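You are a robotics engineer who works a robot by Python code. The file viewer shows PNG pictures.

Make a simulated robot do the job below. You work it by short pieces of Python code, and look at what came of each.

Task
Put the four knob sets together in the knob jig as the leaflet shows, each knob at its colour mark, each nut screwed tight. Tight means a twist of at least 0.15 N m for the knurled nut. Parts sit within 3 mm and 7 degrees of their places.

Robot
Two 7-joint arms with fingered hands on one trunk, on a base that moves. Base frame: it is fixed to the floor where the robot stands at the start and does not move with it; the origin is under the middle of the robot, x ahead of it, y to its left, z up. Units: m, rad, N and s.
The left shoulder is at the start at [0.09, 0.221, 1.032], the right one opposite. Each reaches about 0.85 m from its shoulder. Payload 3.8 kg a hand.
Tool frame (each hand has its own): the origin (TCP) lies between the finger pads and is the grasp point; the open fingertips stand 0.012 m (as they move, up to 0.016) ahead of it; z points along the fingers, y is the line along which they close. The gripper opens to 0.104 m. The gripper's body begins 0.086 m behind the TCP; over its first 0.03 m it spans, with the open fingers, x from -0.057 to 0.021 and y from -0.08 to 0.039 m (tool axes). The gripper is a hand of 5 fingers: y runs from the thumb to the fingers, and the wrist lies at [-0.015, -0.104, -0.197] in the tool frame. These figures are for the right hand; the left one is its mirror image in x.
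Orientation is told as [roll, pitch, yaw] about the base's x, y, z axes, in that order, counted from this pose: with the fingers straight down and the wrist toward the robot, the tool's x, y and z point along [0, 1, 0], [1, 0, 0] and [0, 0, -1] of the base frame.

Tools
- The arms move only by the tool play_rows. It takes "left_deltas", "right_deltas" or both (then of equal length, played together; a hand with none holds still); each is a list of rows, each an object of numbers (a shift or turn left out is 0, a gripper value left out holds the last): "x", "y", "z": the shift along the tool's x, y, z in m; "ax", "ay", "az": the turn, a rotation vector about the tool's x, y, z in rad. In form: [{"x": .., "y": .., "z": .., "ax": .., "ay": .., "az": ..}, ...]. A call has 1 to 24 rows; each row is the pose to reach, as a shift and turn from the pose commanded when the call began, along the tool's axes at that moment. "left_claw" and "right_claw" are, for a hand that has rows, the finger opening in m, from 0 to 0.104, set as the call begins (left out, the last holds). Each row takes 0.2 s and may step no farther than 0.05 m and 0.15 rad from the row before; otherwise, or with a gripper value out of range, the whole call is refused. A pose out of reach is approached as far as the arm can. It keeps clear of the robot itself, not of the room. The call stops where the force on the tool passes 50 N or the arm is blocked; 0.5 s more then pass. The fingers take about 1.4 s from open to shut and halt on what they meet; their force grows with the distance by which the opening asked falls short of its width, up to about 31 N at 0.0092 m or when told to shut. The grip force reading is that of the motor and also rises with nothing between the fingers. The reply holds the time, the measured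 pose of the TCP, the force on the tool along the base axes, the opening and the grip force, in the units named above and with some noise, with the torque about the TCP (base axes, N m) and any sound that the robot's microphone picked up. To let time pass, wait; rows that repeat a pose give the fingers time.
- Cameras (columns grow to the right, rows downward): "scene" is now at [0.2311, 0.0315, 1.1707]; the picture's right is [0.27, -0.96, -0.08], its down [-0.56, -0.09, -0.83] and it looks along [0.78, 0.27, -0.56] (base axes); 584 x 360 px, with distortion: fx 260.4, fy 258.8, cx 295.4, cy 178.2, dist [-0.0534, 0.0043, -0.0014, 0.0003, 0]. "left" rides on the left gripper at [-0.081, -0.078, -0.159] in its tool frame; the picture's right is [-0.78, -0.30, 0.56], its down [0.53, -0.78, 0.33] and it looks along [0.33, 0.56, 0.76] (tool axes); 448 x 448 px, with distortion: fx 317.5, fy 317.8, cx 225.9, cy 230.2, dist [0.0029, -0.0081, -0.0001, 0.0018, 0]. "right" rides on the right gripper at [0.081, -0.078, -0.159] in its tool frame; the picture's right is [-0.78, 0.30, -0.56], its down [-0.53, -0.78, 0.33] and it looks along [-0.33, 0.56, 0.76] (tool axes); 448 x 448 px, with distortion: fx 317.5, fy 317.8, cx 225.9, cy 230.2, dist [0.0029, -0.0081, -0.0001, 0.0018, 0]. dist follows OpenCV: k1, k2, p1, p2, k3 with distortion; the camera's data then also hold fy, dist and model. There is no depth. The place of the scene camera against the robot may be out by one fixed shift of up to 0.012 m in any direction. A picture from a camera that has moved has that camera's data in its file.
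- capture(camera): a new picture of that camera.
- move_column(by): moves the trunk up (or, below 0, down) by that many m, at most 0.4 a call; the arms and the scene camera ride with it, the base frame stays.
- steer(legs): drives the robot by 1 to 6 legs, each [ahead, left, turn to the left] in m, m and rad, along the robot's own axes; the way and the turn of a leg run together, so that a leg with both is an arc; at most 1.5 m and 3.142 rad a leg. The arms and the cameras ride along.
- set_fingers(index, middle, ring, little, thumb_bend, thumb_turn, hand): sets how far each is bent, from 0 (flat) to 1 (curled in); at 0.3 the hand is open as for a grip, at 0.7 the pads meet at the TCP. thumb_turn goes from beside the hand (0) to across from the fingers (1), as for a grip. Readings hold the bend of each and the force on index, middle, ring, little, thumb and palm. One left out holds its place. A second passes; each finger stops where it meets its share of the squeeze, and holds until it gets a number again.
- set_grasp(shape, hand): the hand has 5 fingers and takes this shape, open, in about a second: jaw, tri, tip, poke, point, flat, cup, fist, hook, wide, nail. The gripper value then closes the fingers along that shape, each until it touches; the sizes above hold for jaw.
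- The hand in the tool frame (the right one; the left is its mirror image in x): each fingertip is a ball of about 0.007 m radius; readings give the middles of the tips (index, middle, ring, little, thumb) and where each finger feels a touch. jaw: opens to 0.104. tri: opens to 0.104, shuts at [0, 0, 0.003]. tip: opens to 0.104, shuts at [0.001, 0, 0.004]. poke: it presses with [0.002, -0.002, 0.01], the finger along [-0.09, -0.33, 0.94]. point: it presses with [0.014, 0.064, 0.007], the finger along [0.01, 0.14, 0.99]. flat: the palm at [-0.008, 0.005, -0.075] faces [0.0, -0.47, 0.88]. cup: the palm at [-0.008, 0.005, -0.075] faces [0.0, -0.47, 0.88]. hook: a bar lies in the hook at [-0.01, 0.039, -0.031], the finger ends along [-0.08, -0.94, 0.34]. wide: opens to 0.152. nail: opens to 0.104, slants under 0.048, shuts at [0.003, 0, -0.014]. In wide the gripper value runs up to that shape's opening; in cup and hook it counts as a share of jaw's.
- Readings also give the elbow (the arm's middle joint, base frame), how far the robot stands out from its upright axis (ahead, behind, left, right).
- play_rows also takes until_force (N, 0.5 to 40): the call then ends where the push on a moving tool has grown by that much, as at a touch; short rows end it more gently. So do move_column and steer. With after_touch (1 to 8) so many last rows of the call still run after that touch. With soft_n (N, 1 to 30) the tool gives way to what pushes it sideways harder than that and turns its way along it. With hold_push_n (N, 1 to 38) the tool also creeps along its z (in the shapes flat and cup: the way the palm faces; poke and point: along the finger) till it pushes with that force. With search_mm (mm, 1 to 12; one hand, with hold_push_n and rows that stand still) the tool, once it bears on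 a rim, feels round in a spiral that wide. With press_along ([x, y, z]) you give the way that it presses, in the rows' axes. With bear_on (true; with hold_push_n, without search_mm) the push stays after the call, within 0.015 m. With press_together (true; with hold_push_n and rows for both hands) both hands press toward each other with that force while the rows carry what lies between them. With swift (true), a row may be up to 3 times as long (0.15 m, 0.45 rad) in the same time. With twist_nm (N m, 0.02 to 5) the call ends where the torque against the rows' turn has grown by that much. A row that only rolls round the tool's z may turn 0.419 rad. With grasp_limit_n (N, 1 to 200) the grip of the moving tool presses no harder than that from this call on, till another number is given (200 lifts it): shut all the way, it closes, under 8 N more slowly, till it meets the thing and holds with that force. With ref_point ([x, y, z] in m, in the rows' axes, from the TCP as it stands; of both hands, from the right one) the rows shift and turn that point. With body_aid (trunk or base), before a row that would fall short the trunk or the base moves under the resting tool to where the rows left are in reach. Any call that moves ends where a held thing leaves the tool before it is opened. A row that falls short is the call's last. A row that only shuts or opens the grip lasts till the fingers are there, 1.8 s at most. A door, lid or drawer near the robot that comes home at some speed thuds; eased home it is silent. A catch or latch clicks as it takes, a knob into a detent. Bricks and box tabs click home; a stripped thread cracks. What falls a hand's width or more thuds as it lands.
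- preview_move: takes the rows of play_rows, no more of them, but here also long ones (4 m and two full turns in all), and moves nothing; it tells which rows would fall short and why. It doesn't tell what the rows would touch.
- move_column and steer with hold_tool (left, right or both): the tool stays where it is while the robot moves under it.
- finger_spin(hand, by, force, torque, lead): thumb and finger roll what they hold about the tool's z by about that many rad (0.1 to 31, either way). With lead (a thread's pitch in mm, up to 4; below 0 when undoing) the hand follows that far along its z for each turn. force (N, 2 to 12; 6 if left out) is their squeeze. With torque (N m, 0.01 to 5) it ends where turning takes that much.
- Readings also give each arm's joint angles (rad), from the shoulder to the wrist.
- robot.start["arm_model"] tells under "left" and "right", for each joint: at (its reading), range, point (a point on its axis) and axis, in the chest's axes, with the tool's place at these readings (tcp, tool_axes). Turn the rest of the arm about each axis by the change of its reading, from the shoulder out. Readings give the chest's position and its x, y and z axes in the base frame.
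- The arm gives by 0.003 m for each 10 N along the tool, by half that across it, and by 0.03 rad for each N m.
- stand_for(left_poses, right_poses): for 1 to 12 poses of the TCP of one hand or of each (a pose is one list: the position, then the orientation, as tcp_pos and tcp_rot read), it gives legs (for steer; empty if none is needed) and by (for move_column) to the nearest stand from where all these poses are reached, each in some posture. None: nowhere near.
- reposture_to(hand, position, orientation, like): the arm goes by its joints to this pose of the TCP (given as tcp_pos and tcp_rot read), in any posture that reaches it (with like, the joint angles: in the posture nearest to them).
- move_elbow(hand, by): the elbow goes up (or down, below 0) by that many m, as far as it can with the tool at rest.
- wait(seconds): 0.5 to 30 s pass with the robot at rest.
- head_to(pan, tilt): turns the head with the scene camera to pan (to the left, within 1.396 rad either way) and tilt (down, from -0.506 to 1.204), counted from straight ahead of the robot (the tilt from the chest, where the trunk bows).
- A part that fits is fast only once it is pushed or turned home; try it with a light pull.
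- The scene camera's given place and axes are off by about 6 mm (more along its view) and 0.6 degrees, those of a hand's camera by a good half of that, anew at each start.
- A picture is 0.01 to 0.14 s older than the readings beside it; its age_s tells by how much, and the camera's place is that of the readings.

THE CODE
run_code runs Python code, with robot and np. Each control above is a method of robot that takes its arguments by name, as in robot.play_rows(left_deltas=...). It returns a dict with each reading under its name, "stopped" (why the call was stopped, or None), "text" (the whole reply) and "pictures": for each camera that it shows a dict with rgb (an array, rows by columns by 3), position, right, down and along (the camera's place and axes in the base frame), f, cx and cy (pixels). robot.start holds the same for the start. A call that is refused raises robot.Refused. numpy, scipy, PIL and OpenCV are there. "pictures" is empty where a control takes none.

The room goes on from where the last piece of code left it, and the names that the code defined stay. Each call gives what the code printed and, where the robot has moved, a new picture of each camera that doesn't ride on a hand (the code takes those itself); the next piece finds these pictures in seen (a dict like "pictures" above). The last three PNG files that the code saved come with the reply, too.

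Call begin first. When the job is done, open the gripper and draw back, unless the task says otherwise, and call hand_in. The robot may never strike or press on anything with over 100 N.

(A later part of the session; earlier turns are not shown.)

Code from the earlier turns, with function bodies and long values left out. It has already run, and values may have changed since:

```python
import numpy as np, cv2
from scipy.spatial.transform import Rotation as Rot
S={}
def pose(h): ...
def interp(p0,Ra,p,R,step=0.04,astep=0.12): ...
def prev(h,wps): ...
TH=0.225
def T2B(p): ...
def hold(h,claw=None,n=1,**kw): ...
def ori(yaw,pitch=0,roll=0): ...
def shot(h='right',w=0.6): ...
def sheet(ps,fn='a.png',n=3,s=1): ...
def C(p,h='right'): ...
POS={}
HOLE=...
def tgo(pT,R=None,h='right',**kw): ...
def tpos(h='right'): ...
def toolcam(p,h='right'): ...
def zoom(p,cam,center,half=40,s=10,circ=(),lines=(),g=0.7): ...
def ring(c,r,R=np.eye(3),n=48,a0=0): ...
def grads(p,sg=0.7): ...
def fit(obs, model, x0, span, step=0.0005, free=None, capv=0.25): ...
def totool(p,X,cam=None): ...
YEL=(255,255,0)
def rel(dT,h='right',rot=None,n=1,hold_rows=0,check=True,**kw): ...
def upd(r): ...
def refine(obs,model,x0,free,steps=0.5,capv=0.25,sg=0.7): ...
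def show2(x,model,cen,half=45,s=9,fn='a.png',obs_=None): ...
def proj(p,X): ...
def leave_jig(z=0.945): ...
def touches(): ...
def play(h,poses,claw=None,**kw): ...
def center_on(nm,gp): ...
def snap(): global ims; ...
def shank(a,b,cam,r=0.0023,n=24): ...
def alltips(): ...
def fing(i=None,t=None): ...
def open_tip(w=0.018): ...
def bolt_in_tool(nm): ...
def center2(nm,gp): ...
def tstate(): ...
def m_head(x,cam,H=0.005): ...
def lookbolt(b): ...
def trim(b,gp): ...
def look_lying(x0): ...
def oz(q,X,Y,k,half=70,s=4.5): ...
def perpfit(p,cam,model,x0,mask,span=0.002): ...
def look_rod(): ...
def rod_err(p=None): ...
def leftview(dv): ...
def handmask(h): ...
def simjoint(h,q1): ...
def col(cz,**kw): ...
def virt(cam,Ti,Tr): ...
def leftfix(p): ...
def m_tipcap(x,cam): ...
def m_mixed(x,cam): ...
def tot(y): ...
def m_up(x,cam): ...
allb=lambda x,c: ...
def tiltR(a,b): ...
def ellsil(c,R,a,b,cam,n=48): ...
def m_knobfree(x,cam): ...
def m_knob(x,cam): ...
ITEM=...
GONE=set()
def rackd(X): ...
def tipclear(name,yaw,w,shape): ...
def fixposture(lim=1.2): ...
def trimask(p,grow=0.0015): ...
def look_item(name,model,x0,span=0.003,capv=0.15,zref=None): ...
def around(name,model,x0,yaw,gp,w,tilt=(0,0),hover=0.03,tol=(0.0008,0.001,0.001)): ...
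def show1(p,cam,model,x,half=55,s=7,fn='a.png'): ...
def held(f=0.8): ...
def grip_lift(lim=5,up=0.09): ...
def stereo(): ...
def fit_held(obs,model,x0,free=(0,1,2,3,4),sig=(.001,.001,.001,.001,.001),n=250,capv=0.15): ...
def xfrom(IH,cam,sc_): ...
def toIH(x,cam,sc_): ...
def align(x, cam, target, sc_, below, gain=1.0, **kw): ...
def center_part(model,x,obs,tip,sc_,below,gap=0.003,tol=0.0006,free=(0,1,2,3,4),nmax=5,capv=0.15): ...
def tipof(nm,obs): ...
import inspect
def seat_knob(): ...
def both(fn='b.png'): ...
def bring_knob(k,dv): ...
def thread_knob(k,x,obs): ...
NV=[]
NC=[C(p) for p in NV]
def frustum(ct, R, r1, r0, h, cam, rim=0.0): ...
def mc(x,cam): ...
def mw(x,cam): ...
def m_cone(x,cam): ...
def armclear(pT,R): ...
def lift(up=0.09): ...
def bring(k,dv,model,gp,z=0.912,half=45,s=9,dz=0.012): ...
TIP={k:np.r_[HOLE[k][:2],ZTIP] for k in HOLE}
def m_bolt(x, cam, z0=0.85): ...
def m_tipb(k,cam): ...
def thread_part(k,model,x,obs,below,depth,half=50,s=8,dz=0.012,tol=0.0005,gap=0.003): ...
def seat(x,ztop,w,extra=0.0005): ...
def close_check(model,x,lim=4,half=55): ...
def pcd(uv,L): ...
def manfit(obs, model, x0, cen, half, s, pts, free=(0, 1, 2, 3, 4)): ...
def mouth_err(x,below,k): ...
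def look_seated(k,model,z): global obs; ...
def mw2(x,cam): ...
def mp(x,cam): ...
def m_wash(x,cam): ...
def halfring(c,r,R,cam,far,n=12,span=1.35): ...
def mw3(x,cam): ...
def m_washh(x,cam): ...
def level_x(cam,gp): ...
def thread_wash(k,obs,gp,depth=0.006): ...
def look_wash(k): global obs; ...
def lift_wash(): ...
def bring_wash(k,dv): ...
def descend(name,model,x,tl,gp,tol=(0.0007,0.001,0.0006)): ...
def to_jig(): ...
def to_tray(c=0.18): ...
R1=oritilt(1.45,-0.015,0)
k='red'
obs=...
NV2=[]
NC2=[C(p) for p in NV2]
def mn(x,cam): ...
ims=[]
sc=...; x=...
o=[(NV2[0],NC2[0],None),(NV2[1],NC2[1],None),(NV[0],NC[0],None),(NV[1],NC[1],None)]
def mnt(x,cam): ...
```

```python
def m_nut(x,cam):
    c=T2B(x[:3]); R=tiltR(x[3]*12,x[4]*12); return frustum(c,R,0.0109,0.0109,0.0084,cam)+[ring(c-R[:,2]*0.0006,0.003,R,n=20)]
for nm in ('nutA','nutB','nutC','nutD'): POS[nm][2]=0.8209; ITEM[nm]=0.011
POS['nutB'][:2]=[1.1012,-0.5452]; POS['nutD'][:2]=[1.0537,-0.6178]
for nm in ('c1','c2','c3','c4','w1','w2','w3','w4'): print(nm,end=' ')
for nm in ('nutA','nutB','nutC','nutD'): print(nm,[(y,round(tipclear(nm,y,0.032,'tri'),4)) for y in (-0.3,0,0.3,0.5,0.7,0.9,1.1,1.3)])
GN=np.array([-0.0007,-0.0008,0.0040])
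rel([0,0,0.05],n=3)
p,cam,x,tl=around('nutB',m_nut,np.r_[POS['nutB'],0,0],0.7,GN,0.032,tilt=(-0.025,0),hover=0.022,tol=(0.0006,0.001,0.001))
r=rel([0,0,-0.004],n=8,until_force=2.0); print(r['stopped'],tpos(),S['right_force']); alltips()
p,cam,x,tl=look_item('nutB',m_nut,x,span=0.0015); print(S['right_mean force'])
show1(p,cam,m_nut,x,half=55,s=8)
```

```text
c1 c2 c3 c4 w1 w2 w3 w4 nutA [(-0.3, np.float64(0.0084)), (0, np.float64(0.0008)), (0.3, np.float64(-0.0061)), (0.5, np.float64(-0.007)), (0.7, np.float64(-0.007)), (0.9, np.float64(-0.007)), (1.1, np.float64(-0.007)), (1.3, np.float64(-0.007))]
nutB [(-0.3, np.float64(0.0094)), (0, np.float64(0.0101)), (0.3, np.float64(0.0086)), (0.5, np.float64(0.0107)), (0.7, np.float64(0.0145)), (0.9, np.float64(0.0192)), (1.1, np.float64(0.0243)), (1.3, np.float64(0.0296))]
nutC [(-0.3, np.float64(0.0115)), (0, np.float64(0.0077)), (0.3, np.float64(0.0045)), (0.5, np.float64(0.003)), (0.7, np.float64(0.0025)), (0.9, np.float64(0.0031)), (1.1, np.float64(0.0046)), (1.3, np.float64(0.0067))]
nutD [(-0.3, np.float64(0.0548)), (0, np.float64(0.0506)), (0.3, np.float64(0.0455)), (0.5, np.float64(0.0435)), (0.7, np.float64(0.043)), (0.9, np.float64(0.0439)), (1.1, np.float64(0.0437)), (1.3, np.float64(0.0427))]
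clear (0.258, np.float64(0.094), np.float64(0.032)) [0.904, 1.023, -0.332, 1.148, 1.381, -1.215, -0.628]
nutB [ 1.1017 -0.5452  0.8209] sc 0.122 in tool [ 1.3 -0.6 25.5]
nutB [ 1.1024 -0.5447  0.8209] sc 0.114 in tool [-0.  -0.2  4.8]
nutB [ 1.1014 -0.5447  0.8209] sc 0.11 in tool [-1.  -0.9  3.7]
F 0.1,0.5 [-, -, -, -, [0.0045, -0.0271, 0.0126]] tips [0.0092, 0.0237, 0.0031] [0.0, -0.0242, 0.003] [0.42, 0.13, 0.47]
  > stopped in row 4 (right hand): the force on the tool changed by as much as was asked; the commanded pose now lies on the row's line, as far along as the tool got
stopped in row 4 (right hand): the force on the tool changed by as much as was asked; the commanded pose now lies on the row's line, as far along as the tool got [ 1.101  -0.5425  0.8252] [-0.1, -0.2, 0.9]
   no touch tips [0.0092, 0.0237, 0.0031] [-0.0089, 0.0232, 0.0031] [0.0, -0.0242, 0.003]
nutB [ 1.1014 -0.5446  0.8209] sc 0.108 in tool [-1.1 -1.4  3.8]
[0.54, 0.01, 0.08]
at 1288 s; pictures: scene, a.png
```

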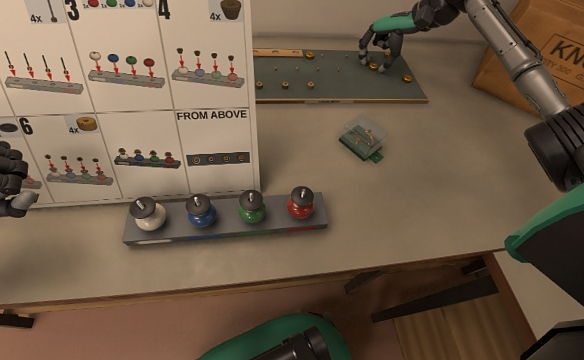

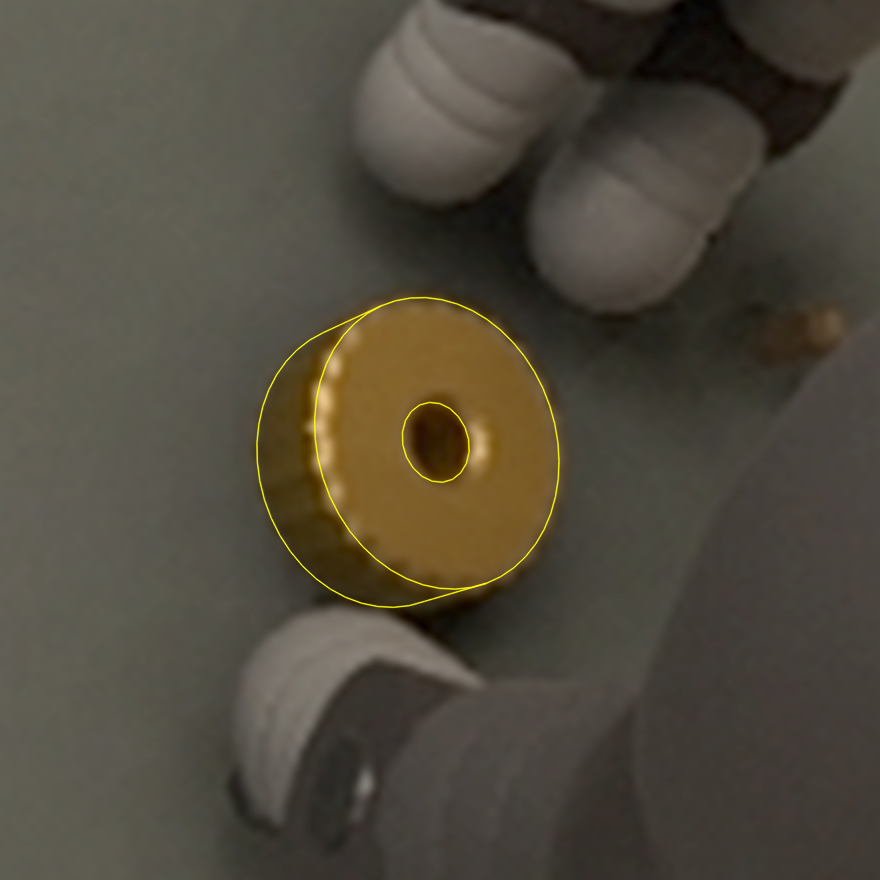

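```python
p0,Ra=pose('right')
# level the hand about the thumb's nail so that the two fingers come down too
nail=p0+Ra@np.array([0.002,-0.027,0.0126]); Rn=ori(0.7)@Rot.from_rotvec([0.0,0,0]).as_matrix()
pn=nail-Rn@np.array([0.002,-0.027,0.0126]); pn[:2]=p0[:2]+(Ra@np.array([0,-0.0006,0]))[:2]
r=play('right',interp(p0,Ra,pn,Rn,step=0.001)); print(tpos(),S['right_force']); alltips()
hold('right',0.0,n=1,grasp_limit_n=4); hold('right',n=2); print(S['right_finger forces'],S['right_width'],S['right_force']); alltips()
for i in range(2): upd(robot.wait(seconds=0.5)); alltips()
p=shot(w=0.5); cam=C(p); x1,sc=fit_held([(p,cam,trimask(p,0.001))],m_nut,x,free=(0,1,3,4),sig=(.001,.001,.002,.002),n=100); print(x1,x1[3:]*12,sc,totool(p,T2B(x1[:3])))
show1(p,cam,m_nut,x1,half=55,s=8)
```

```text
[ 1.1008 -0.5435  0.8246] [0.4, 0.4, 0.2]
   no touch tips [0.0092, 0.0237, 0.0031] [-0.0089, 0.0232, 0.0031] [0.0, -0.0242, 0.003]
[2.5, 2.4, 0.0, 0.1, 5.2, 0.0] 0.0137 [-0.9, -0.6, 0.7]
   right_touch: [[0.0056, 0.0094, 0.0039], [-0.0053, 0.0103, 0.0036], -, -, [0.0005, -0.0112, 0.0043]] tips [0.0092, 0.0133, 0.0038] [-0.0078, 0.0137, 0.0039] [0.0002, -0.0168, 0.0027]
   right_touch: [[0.0055, 0.0091, 0.0036], [-0.0052, 0.0096, 0.0037], -, -, [-0.0003, -0.0106, 0.0034]] tips [0.0092, 0.0133, 0.0038] [-0.0078, 0.0137, 0.0039] [0.0002, -0.0168, 0.0027]
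   right_touch: [[0.0058, 0.0088, 0.0039], [-0.0044, 0.0102, 0.004], -, -, [0.0003, -0.0114, 0.0037]] tips [0.0092, 0.0133, 0.0038] [-0.0078, 0.0137, 0.0039] [0.0002, -0.0168, 0.0027]
[ 1.1016 -0.5448  0.8209 -0.0037  0.0001] [-0.0442  0.0011] 0.0688310267068685 [-0.0004  0.0002  0.0035]
at 1293 s; pictures: scene, a.png
```

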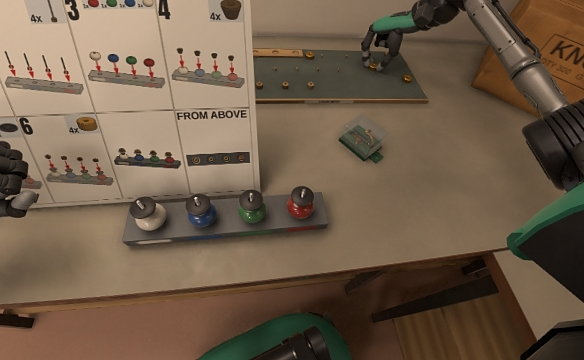

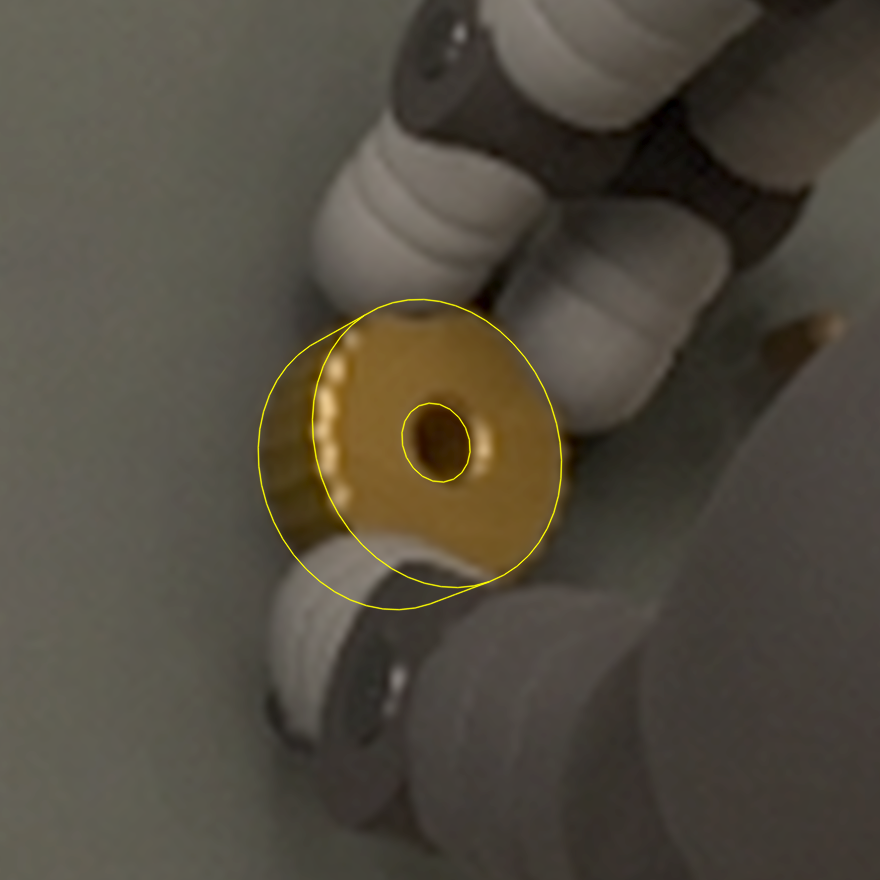

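```python
hold('right',0.026,n=2,grasp_limit_n=200); alltips()
r=hold('right',None,n=6,hold_push_n=3); print(tpos(),S['right_force'],S['right_finger forces']); alltips()
r=hold('right',0.0,n=3,grasp_limit_n=4,hold_push_n=3); print(tpos(),S['right_force'],S['right_finger forces']); alltips()
hold('right',n=2); print(tpos(),S['right_force'],S['right_finger forces']); alltips()
rel([0,0,0.003],n=3); 
for i in range(3): upd(robot.wait(seconds=0.5)); alltips()
print(tpos(),S['right_force'],S['right_finger forces'])
p=shot(w=0.5); cam=C(p)
show1(p,cam,m_nut,x1,half=55,s=8)
```

```text
right_touch: [-, -, -, -, [0.0038, -0.0256, 0.0124]] tips [0.0092, 0.0199, 0.0036] [-0.007, 0.0197, 0.0039] [-0.0002, -0.0226, 0.0025]
[ 1.1012 -0.5436  0.8245] [-1.8, -0.5, 4.5] [0.0, 0.0, 0.0, 0.0, 4.3, 0.0]
   right_touch: [-, -, -, -, [0.0047, -0.0239, 0.0136]] tips [0.0086, 0.0195, 0.0041] [-0.007, 0.0197, 0.0039] [0.0, -0.0206, 0.0043]
[ 1.0998 -0.5438  0.8242] [0.7, -1.4, 3.8] [2.7, 2.6, 0.0, 0.1, 8.2, 0.0]
   right_touch: [[0.0055, 0.0079, 0.0044], [-0.0061, 0.0071, 0.0048], -, -, [0.0002, -0.0142, 0.0069]] tips [0.0094, 0.0126, 0.0048] [-0.0089, 0.0131, 0.005] [-0.0005, -0.016, 0.0044]
[ 1.0998 -0.5438  0.8242] [0.0, -0.2, 2.9] [2.8, 2.9, 0.0, 0.1, 8.6, 0.0]
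   right_touch: [[0.0061, 0.0086, 0.0037], [-0.0055, 0.0079, 0.0044], -, -, [0.0015, -0.014, 0.0078]] tips [0.0094, 0.0126, 0.0048] [-0.0086, 0.0131, 0.0033] [-0.0005, -0.016, 0.0044]
   right_touch: [[0.0053, 0.0081, 0.0042], [-0.0059, 0.0081, 0.0037], -, -, [-0.0003, -0.0112, 0.0031]] tips [0.0094, 0.0126, 0.0048] [-0.0086, 0.0131, 0.0033] [-0.0005, -0.016, 0.0044]
   right_touch: [[0.0052, 0.0086, 0.0044], [-0.0061, 0.0078, 0.004], -, -, [-0.0001, -0.0113, 0.0039]] tips [0.0094, 0.0126, 0.0048] [-0.0086, 0.0131, 0.0033] [-0.0005, -0.016, 0.0044]
   right_touch: [[0.0059, 0.008, 0.0035], [-0.0065, 0.0078, 0.0044], -, -, [0.0001, -0.0105, 0.0046]] tips [0.0094, 0.0126, 0.0048] [-0.0086, 0.0131, 0.0033] [-0.0005, -0.016, 0.0044]
[ 1.102  -0.5427  0.8263] [-0.3, -0.2, 0.0] [2.9, 2.8, 0.0, 0.0, 5.7, 0.0]
at 1301 s; pictures: scene, a.png
```

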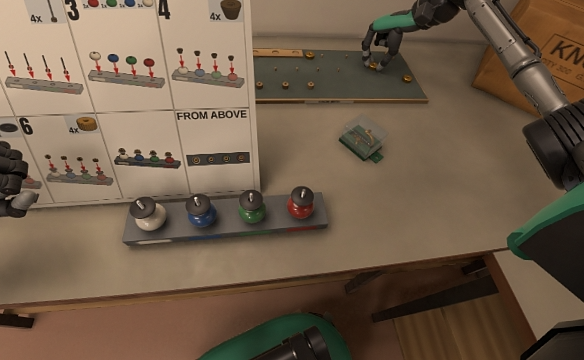

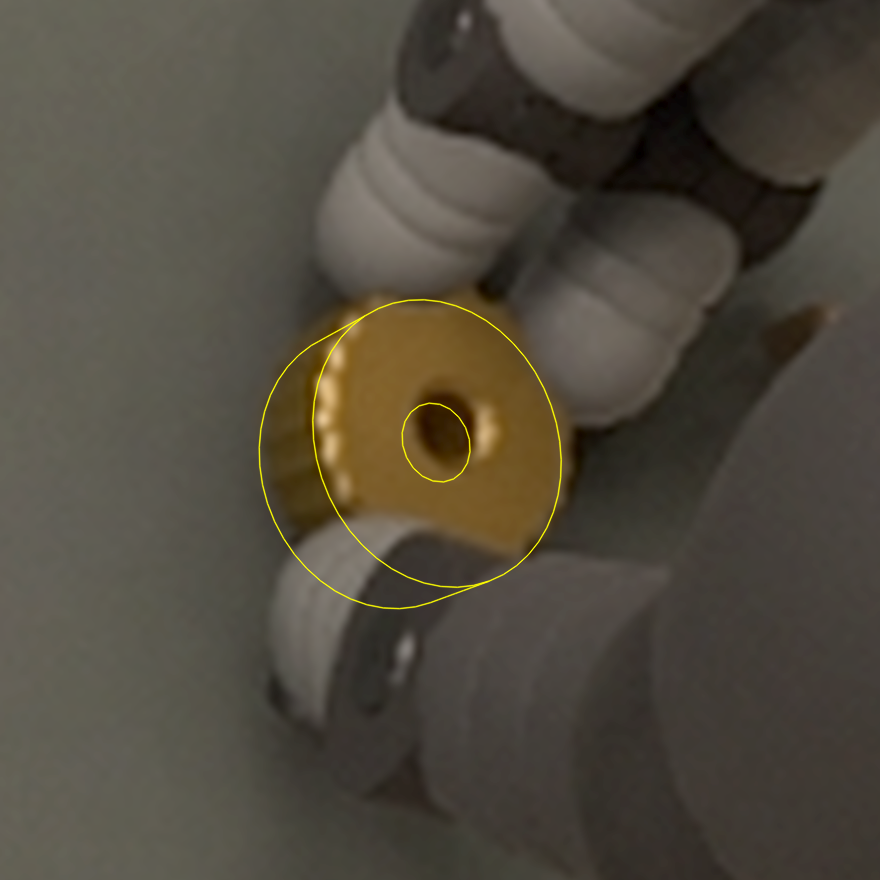

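```python
rel([0,0,0.002],n=2)
def nut_in_tool(p,x0=None):
    tc=toolcam(p); m=trimask(p,0.001)
    def md(y,cam):
        R=Rot.from_rotvec([y[3]*12,y[4]*12,0]).as_matrix()@np.diag([1,-1,-1.0]); c=np.array(y[:3]); return frustum(c,R,0.0109,0.0109,0.0084,cam)+[ring(c-R[:,2]*0.0006,0.003,R,n=20)]
    x0=np.array([-0.0005,-0.0008,0.004,0,0]) if x0 is None else x0
    y,sc=fit_held([(p,tc,m)],md,x0,free=(0,1,3,4),sig=(.001,.001,.002,.002),n=80,capv=0.2); return y,sc,tc,md
pa=shot(w=0.5); print(S['right_finger forces']); alltips()
upd(robot.wait(seconds=20)); pb=shot(w=0.5); print(S['right_finger forces']); alltips()
tc=toolcam(pa); ia=zoom(pa,tc,np.array([0,0,0.006]),half=35,s=12); ib=zoom(pb,tc,np.array([0,0,0.006]),half=35,s=12)
sheet([ia,ib],'a.png',n=2)
def goldc(p):
    im=p['rgb'].astype(float); u=proj(toolcam(p),np.array([0,0,0.006]))[0].astype(int); w=im[u[1]-35:u[1]+35,u[0]-35:u[0]+35]
    g=np.clip(((w[...,0]-w[...,2])/(w.sum(2)+1)-0.12)/0.12,0,1); yy,xx=np.mgrid[:70,:70]; return (g*xx).sum()/g.sum(),(g*yy).sum()/g.sum(),g.sum()
print(goldc(pa),goldc(pb))
```

```text
[2.9, 2.9, 0.0, 0.1, 5.7, 0.0]
   right_touch: [[0.0056, 0.0083, 0.0036], [-0.0061, 0.0081, 0.0041], -, -, [0.0003, -0.0108, 0.0046]] tips [0.0094, 0.0126, 0.0048] [-0.0086, 0.0131, 0.0033] [-0.0005, -0.016, 0.0044]
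[3.7, 3.0, 0.1, 0.1, 6.2, 0.0]
   right_touch: [[0.006, 0.0089, 0.0035], [-0.0055, 0.0094, 0.005], -, -, [0.0001, -0.01, 0.0036]] tips [0.0094, 0.0126, 0.0048] [-0.0091, 0.0124, 0.0042] [-0.0005, -0.016, 0.0044]
(np.float64(37.34205119248474), np.float64(32.53608707725859), np.float64(1194.4890935052626)) (np.float64(37.45833073904335), np.float64(31.84958834202007), np.float64(1190.6858231254766))
at 1323 s; pictures: scene, a.png
```

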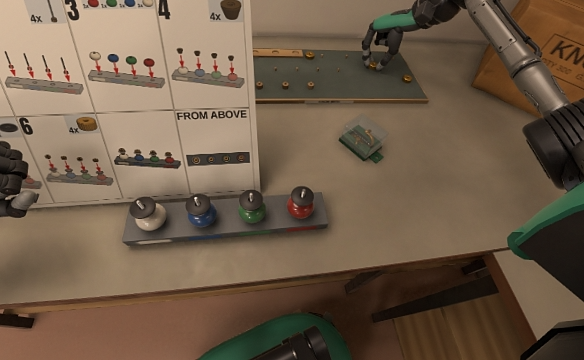

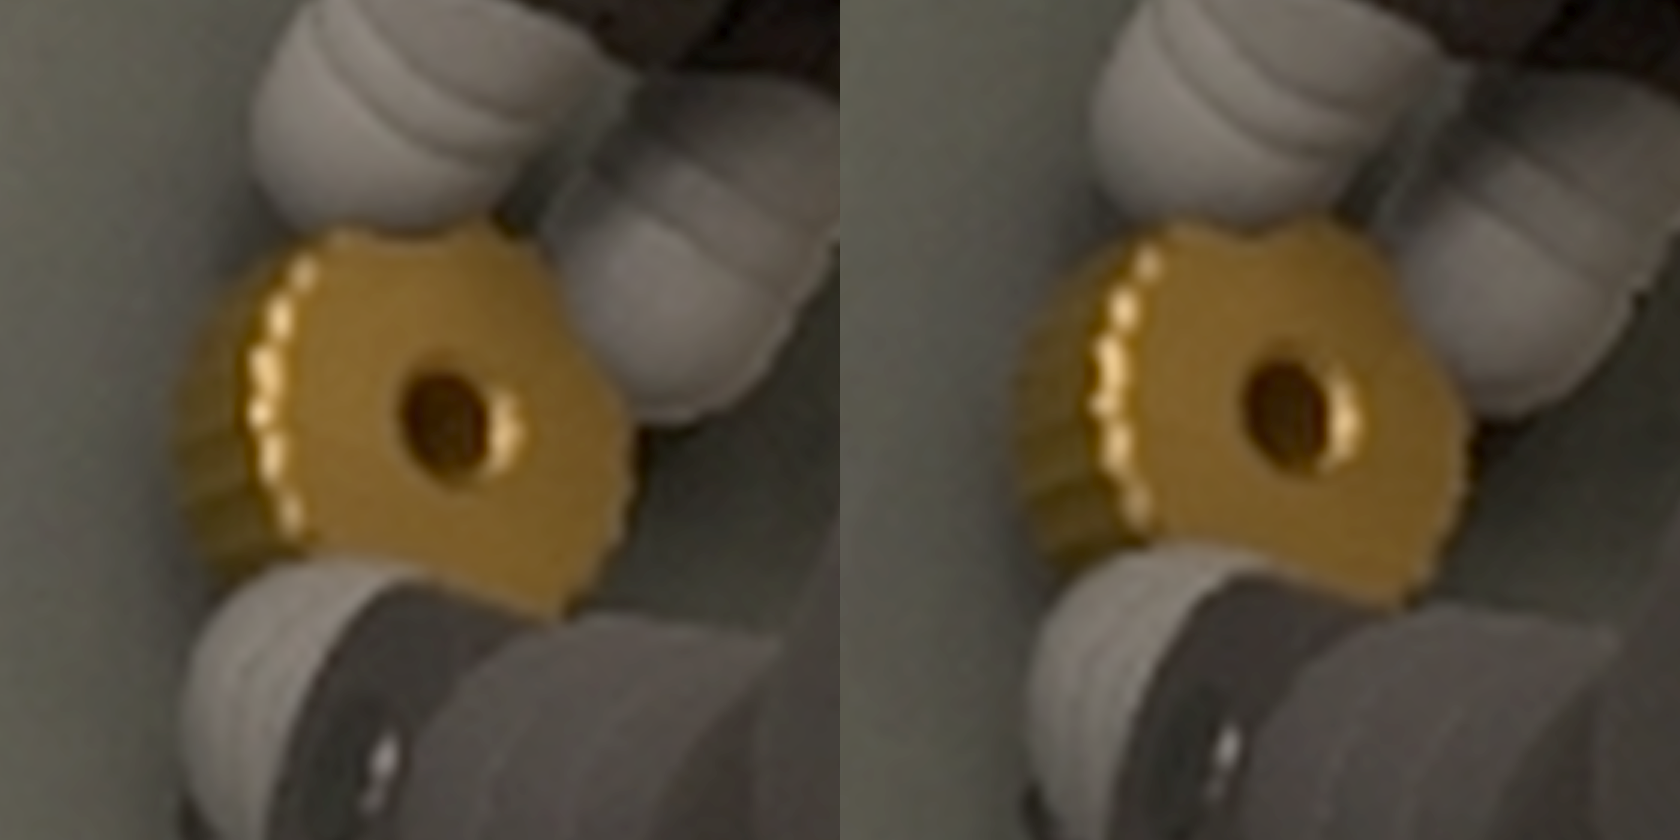

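```python
rel([0,0,0.09],n=8); held(); GONE.add('nutB')
k='red'; x,obs=bring(k,-0.14,m_nut,[-0.0005,0,0.0040],z=0.905,dz=0.010)
for yaw in np.arange(-0.9,2.2,0.3):
    pT=np.r_[HOLE[k][:2],0.885]; R=ori(yaw)
    print(round(yaw,1),prev('right',[(T2B(pT),R)])[:60].split('\n')[0],armclear(pT,R))
```

```text
right_touch: [[0.0059, 0.0082, 0.0043], [-0.0047, 0.0089, 0.0033], -, -, [-0.0001, -0.0111, 0.0035]] tips [0.0094, 0.0126, 0.0048] [-0.0092, 0.013, 0.005] [0.0001, -0.0164, 0.0034]
[ 0.7274 -0.3044  0.9011 -0.0016 -0.005 ] [-0.0189 -0.0603] 0.07570078378182933 (array([ 0.0002, -0.0003,  0.0029]), array([ 0.0592, -0.0206, -0.998 ]))
-0.9 every row is in reach (np.float64(2.9139098024418175e-16), array([-0.27, -0.08, -0.42,  1.94, -0.83, -1.68,  1.48]), (0.082, np.float64(0.483), np.float64(0.071)))
-0.6 every row is in reach (np.float64(4.674158346498493e-16), array([-0.32,  0.06, -0.45,  2.03, -0.71, -1.54,  1.3 ]), (0.079, np.float64(0.482), np.float64(0.071)))
-0.3 every row is in reach (np.float64(3.1033212904938496e-16), array([-0.35,  0.24, -0.48,  2.11, -0.54, -1.41,  1.15]), (0.074, np.float64(0.479), np.float64(0.071)))
-0.0 every row is in reach (np.float64(3.9516733914321216e-16), array([-0.34,  0.45, -0.5 ,  2.17, -0.34, -1.27,  1.02]), (0.068, np.float64(0.479), np.float64(0.071)))
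0.3 every row is in reach (np.float64(3.461624154391987e-16), array([-0.29,  0.67, -0.53,  2.19, -0.12, -1.1 ,  0.88]), (0.066, np.float64(0.476), np.float64(0.071)))
0.6 every row is in reach (np.float64(1.4409870178642034e-16), array([-0.23,  0.84, -0.57,  2.18,  0.13, -0.92,  0.66]), (0.066, np.float64(0.469), np.float64(0.071)))
0.9 every row is in reach (np.float64(2.2056860501914998e-16), array([-0.14,  0.96, -0.62,  2.14,  0.43, -0.76,  0.33]), (0.07, np.float64(0.465), np.float64(0.071)))
1.2 every row is in reach (np.float64(1.3817226323675304e-16), array([ 0.03,  1.05, -0.74,  2.07,  0.81, -0.66, -0.11]), (0.063, np.float64(0.465), np.float64(0.071)))
1.5 every row is in reach (np.float64(2.658506024850863e-16), array([ 0.19,  1.06, -0.85,  1.98,  1.2 , -0.71, -0.62]), (0.06, np.float64(0.462), np.float64(0.071)))
1.8 every row is in reach (np.float64(1.5775737652714175e-16), array([ 0.29,  1.01, -0.88,  1.88,  1.43, -0.88, -1.03]), (0.063, np.float64(0.432), np.float64(0.071)))
2.1 every row is in reach (np.float64(2.335062746522388e-16), array([ 0.4 ,  0.94, -0.93,  1.78,  1.54, -1.08, -1.33]), (0.071, np.float64(0.404), np.float64(0.071)))
at 1337 s; pictures: scene, a.png
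```

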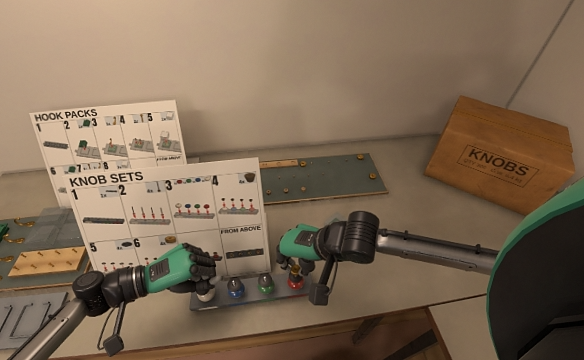

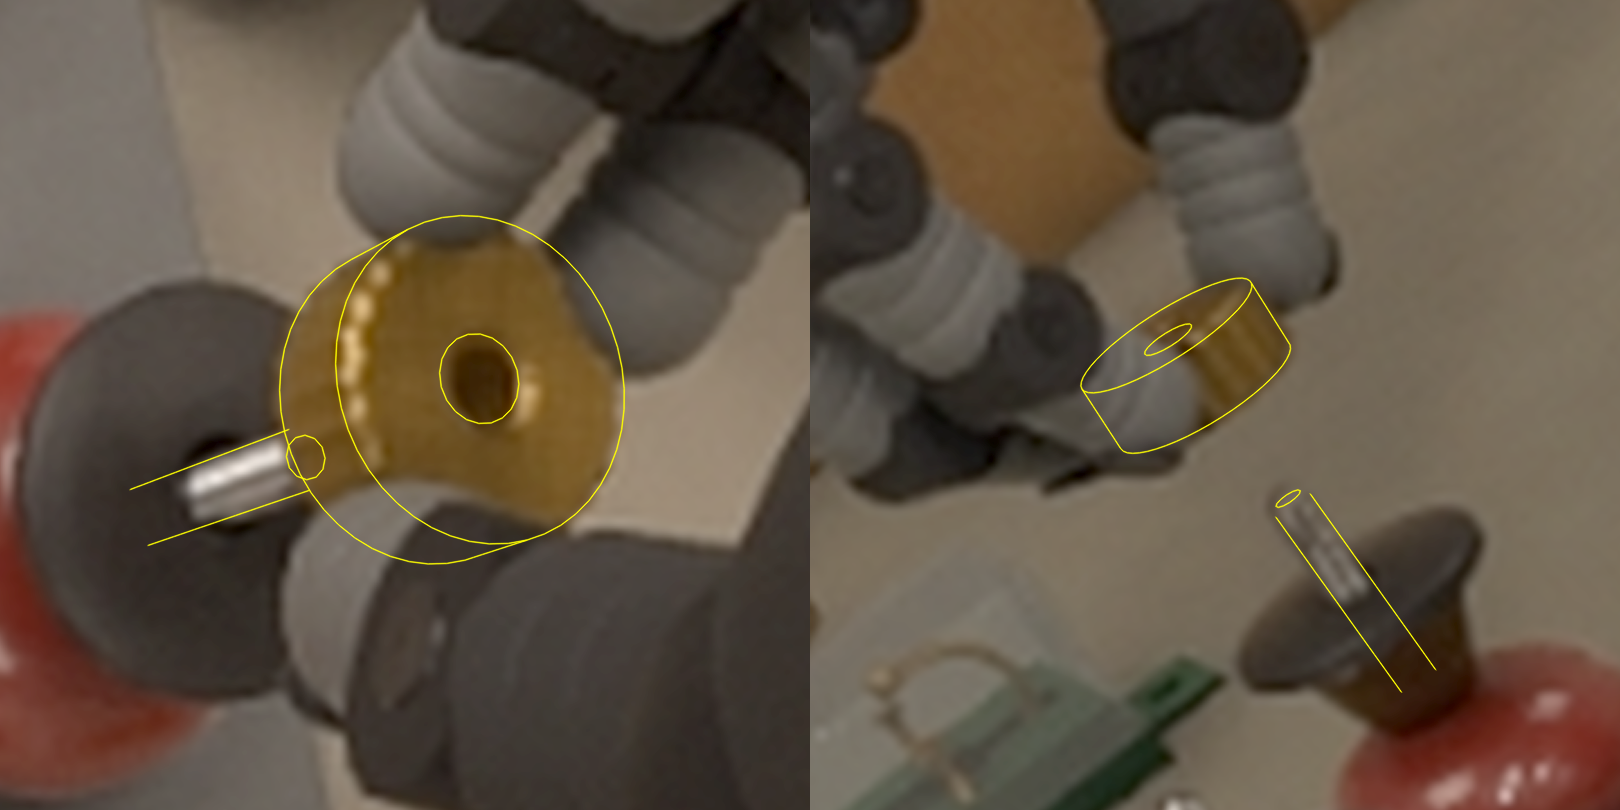

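```python
def goldmap(p):
    if '_g' not in p:
        im=cv2.GaussianBlur(p['rgb'].astype(np.float32),(0,0),0.6); p['_g']=(im[...,0]-im[...,2])/(im.sum(2)+6)
    return p['_g']
def goldpic(p):
    if '_gp' not in p:
        g=np.clip(goldmap(p)/0.4,0,1); q={k_:v for k_,v in p.items() if not k_.startswith('_') and k_ not in('g','grad','grads')}; q['rgb']=np.dstack([(40+g*200).astype(np.uint8)]*3); p['_gp']=q
    return p['_gp']
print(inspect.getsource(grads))
xl,sc=fit_held(obs,m_nut,level_x(obs[0][1],[0.0002,-0.0003,0.003]),free=(0,1,2),sig=(.001,.001,.001),n=150,capv=0.2); print(xl,sc,toIH(xl,obs[0][1],12)[0])
cen=T2B(xl[:3]-[0,0,0.004])
sheet([zoom(p,c,cen,half=27,s=9,lines=[(L,YEL) for L in m_nut(xx,c)]) for xx in (xl,x) for p,c,m in obs]+[zoom(goldpic(p),c,cen,half=27,s=9,g=1,lines=[(L,YEL) for L in m_nut(xx,c)]) for xx in (xl,x) for p,c,m in obs],'a.png',n=4)
```

```text
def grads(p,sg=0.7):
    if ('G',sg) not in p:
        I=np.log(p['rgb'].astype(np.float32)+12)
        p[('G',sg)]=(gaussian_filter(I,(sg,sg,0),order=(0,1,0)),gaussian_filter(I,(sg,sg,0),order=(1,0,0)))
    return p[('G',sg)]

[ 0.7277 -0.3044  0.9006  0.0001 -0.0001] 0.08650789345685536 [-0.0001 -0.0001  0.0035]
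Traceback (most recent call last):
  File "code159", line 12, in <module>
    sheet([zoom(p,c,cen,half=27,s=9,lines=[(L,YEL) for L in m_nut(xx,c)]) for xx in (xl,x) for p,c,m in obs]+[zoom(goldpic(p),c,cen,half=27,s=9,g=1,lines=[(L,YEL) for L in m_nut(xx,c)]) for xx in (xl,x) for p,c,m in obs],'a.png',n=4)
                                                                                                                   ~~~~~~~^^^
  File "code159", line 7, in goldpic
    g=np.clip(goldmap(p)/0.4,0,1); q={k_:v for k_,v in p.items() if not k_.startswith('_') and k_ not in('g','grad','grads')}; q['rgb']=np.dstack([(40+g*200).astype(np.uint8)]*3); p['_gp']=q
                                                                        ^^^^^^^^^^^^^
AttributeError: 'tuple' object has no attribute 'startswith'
at 1337 s; pictures: none, as the robot has not moved
```

```python
def goldpic(p):
    if '_gp' not in p:
        g=np.clip(goldmap(p)/0.4,0,1); p['_gp']={'rgb':np.dstack([(40+g*200).astype(np.uint8)]*3)}
    return p['_gp']
sheet([zoom(p,c,cen,half=27,s=9,lines=[(L,YEL) for L in m_nut(xx,c)]) for xx in (xl,x) for p,c,m in obs]+[zoom(goldpic(p),c,cen,half=27,s=9,g=1,lines=[(L,YEL) for L in m_nut(xx,c)]) for xx in (xl,x) for p,c,m in obs],'a.png',n=4)
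```

```text
at 1337 s; pictures: a.png
```

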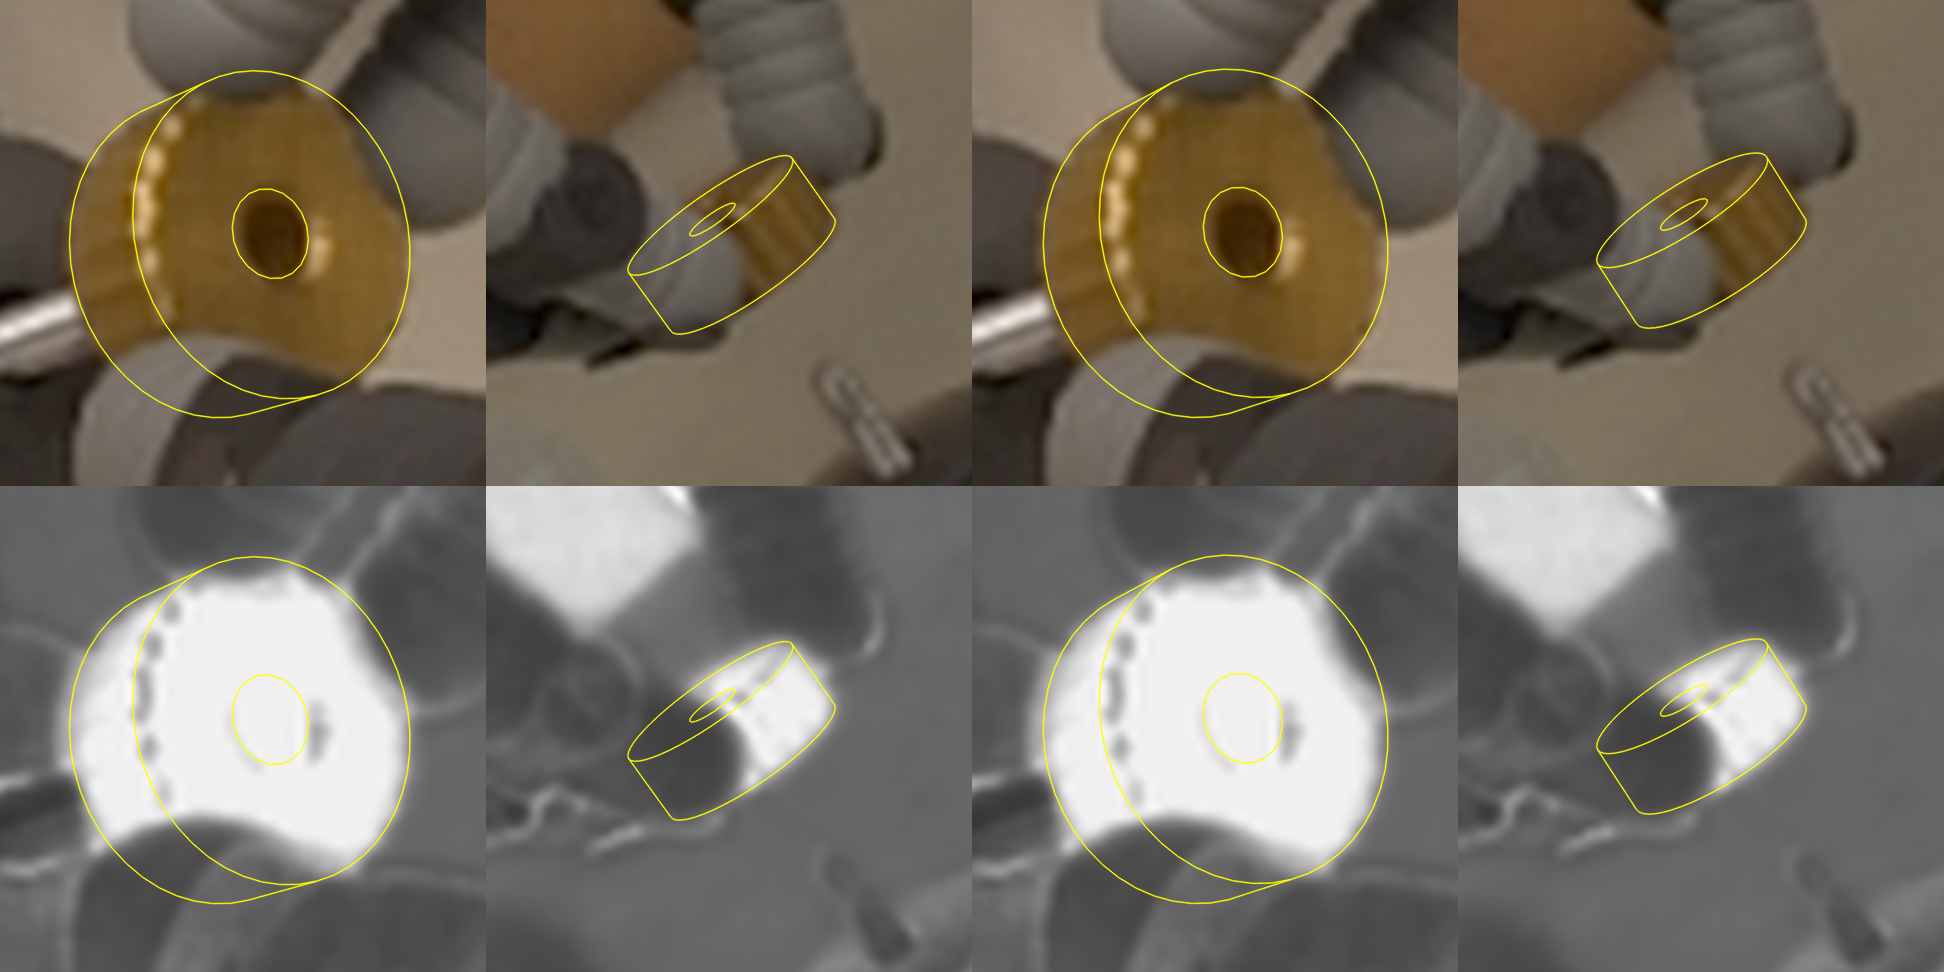

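```python
def center_nut(k,x,obs,gap=0.002):
    return center_part(m_nut,x,obs,TIP[k],12,0.0092,tol=0.0005,gap=gap,free=(0,1,2),capv=0.2)
def nut_now(IH,k,show=True,half=40,s=10,fn='a.png'):
    global obs
    obs=stereo(); x0=xfrom(IH,obs[0][1],12); x2,sc=fit_held(obs,m_nut,x0,free=(0,1,2),sig=(.0005,.0005,.0005),n=60,capv=0.2)
    print('nut',np.round(x2[:3],4),'mouth-tip',np.round(mouth_err(x2,0.0092,k)*1000,1),'in tool',np.round(toIH(x2,obs[0][1],12)[0]*1000,1),'sc',round(sc,3),'F',S['right_mean force'] if 'right_mean force' in S else None,S['right_finger forces'])
    if show: show2(x2,lambda x,c:m_nut(x,c)+m_tipb(k,c),T2B(x2[:3]-[0,0,0.008]),half=half,s=s,fn=fn)
    return x2
x,obs,e=center_nut(k,xl,obs); IH=toIH(x,obs[0][1],12)
r=rel([-e[0],-e[1],-e[2]-0.004],n=12,until_force=2.0); print(r['stopped'],tpos(),S['right_force'],r.get('sound'),[kk for kk in r if 'sound' in kk.lower() or 'hear' in kk.lower()])
x=nut_now(IH,k)
```

```text
mouth - tip mm [-0.3 -1.   2.9] tilt [ 0.001 -0.   ] sc 0.093 in tool [-0.  -0.2  3.3]
mouth - tip mm [ 0.  -0.   1.2] tilt [ 0.002 -0.001] sc 0.095 in tool [ 0.  -0.2  3.3]
None [ 0.7278 -0.3047  0.8852] [-0.7, 0.3, -0.2] None []
nut [ 0.727  -0.3051  0.8822] mouth-tip [-0.2  0.3 -4. ] in tool [ 0.1 -0.3  3.1] sc 0.092 F [0.17, 0.23, -0.05] [3.0, 3.3, 0.0, 0.0, 5.5, 0.1]
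at 1343 s; pictures: scene, a.png
```

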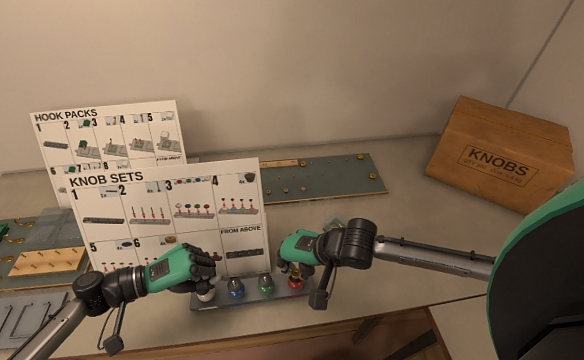

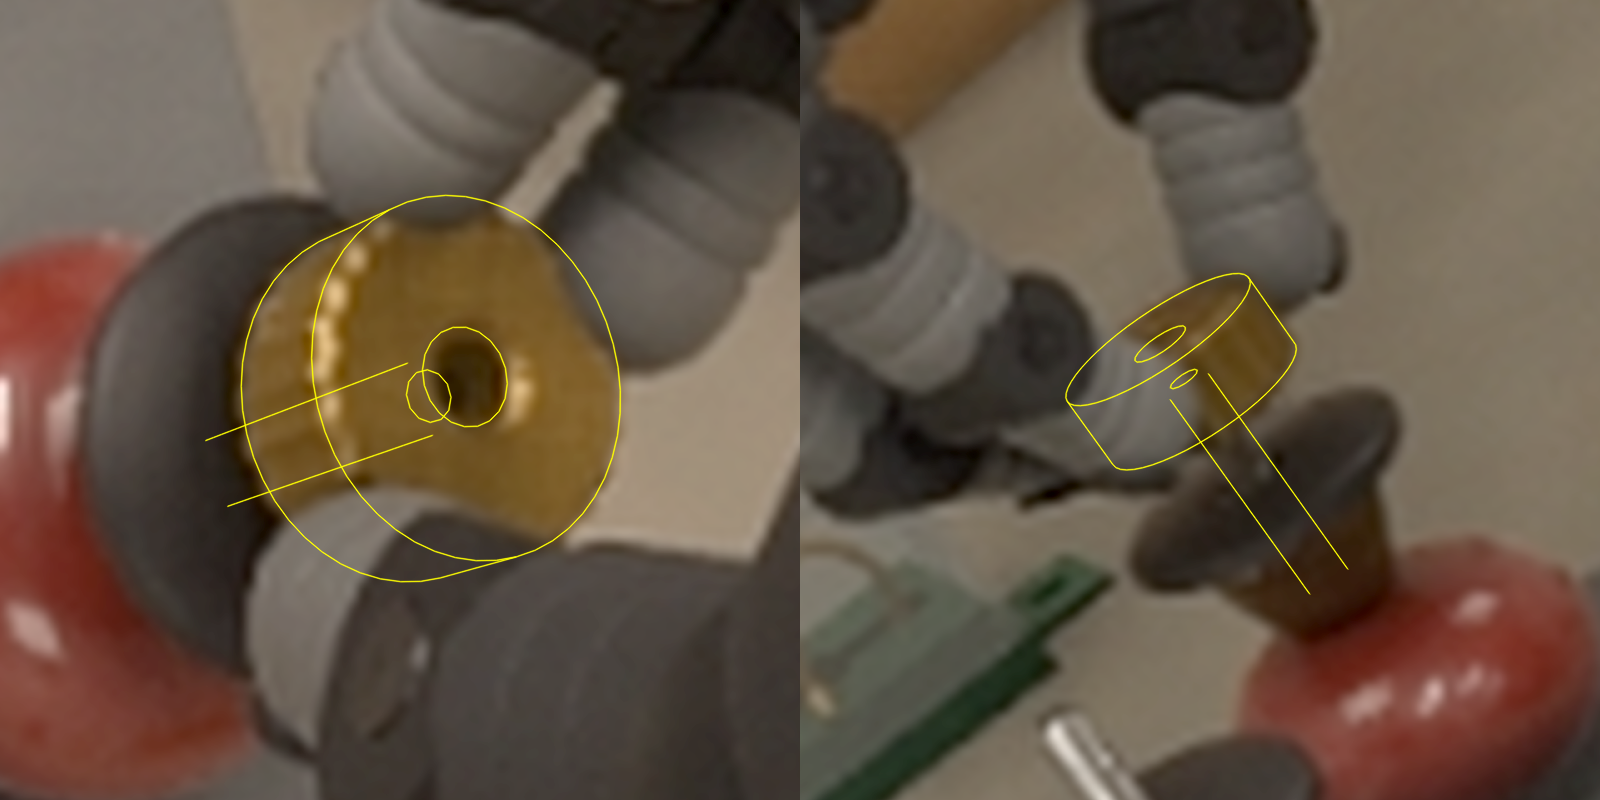

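```python
r=rel([0,0,-0.008],n=16,until_force=2.0); print(r['stopped'],tpos(),S['right_force']); print([l for l in r['text'].split('\n') if 'sound' in l or 'hear' in l or l.startswith('>')])
x=nut_now(IH,k); alltips()
```

```text
> stopped in row 15 (right hand): the force on the tool changed by as much as was asked; the commanded pose now lies on the row's line, as far along as the tool got
stopped in row 15 (right hand): the force on the tool changed by as much as was asked; the commanded pose now lies on the row's line, as far along as the tool got [ 0.7275 -0.3044  0.8797] [0.9, 0.3, 0.6]
[]
nut [ 0.7272 -0.305   0.8772] mouth-tip [-0.   0.5 -9. ] in tool [ 0.1 -0.3  3. ] sc 0.093 F [-0.15, -0.2, 1.01] [3.0, 3.5, 0.1, 0.0, 5.8, 0.0]
   right_touch: [[0.006, 0.0082, 0.0042], [-0.0048, 0.0091, 0.004], -, -, [0.0002, -0.0114, 0.0035]] tips [0.0094, 0.0126, 0.0048] [-0.0085, 0.0132, 0.0045] [0.0001, -0.0164, 0.0034]
at 1347 s; pictures: scene, a.png
```

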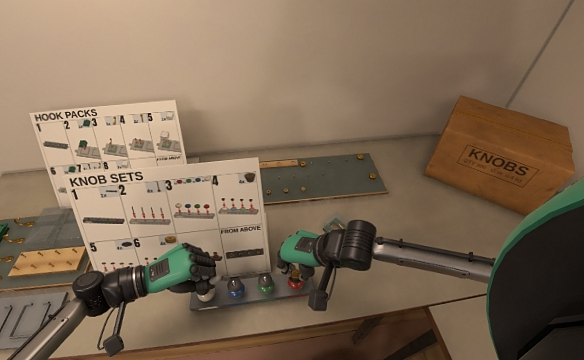

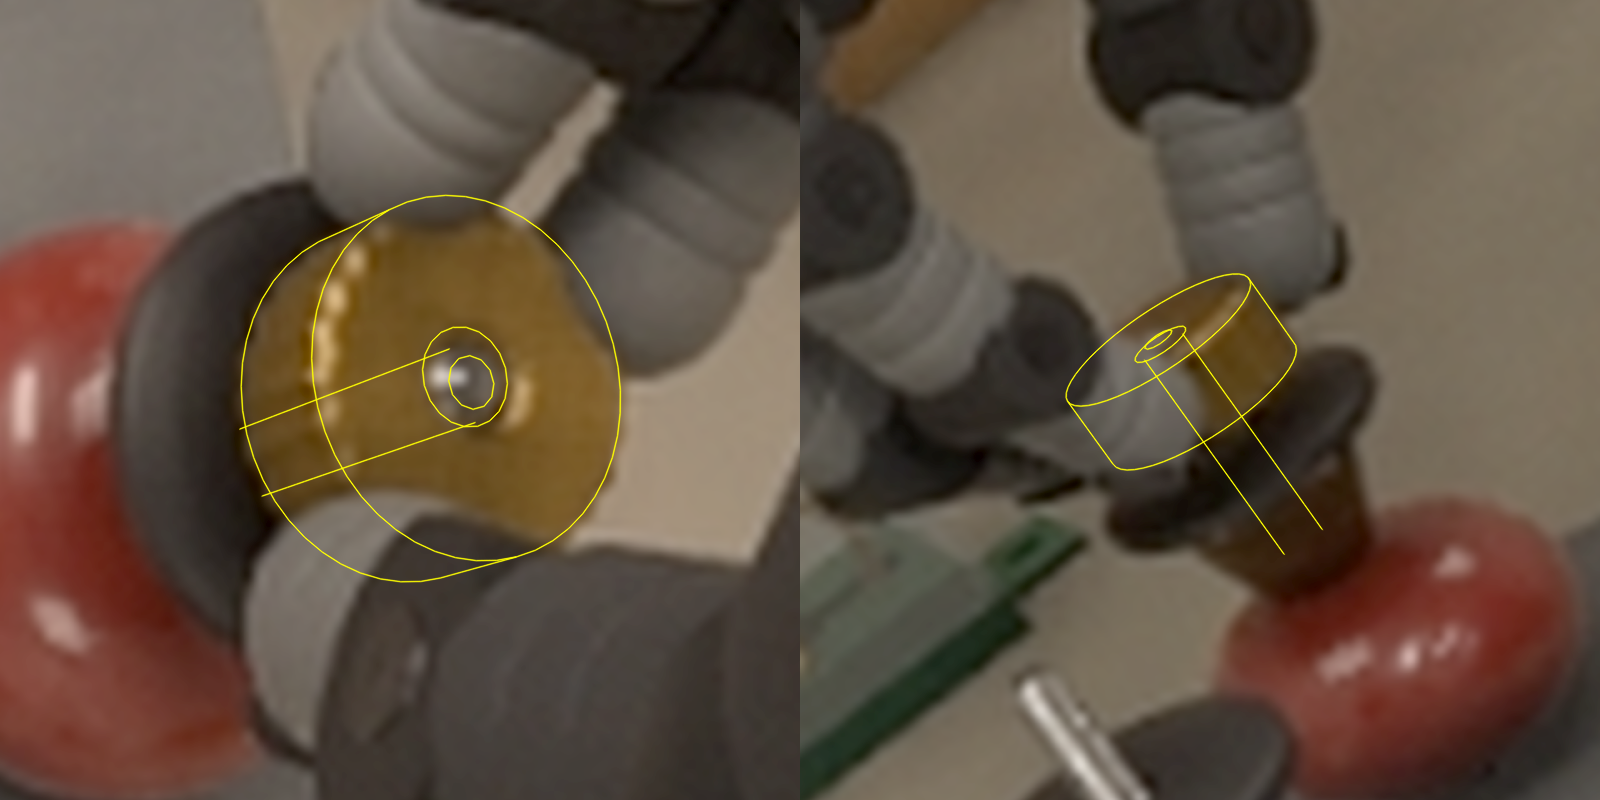

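```python
leftview(-0.055)
def notes(r): return [l for l in r['text'].split('\n') if not l.startswith(('left_','right_','trunk','robot x','stands','chest','head','time_s'))]
def turn(a,step=0.1,dz=0.0,**kw):
    n=int(np.ceil(abs(a)/step)); rows=[{'az':float(a*(i+1)/n),'z':float(dz*(i+1)/n)} for i in range(n)]
    r=upd(robot.play_rows(right_deltas=rows,**kw)); print('turn',a,'->',np.round(tpos(),4),'yaw',round(S['right_tcp_rot'][2]-TH,3),'F',S['right_force'],'M',S['right_moment'],S['right_finger forces'][:5],notes(r)); return r
r=turn(0.7,hold_push_n=2,twist_nm=0.1)
if not r['stopped']: r=turn(0.7,hold_push_n=2,twist_nm=0.1)
x=nut_now(IH,k)
```

```text
turn 0.7 -> [ 0.7268 -0.3049  0.8805] yaw 0.2 F [1.3, 0.2, 0.7] M [-0.01, -0.03, 0.04] [3.7, 3.5, 0.0, 0.0, 5.2] ["right joints allow a turn about the tool's z of: [0.873, -4.538]"]
turn 0.7 -> [ 0.7273 -0.3046  0.8802] yaw -0.498 F [0.7, 0.5, 1.3] M [-0.03, -0.02, 0.01] [3.4, 3.9, 0.0, 0.1, 5.5] ["right joints allow a turn about the tool's z of: [0.175, -5.236]"]
nut [ 0.7274 -0.306   0.8752] mouth-tip [  0.2  -0.6 -11. ] in tool [-0.9  0.4  4.9] sc 0.089 F [0.72, -0.42, 1.14] [3.5, 4.0, 0.0, 0.0, 5.7, 0.1]
at 1352 s; pictures: scene, a.png
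```

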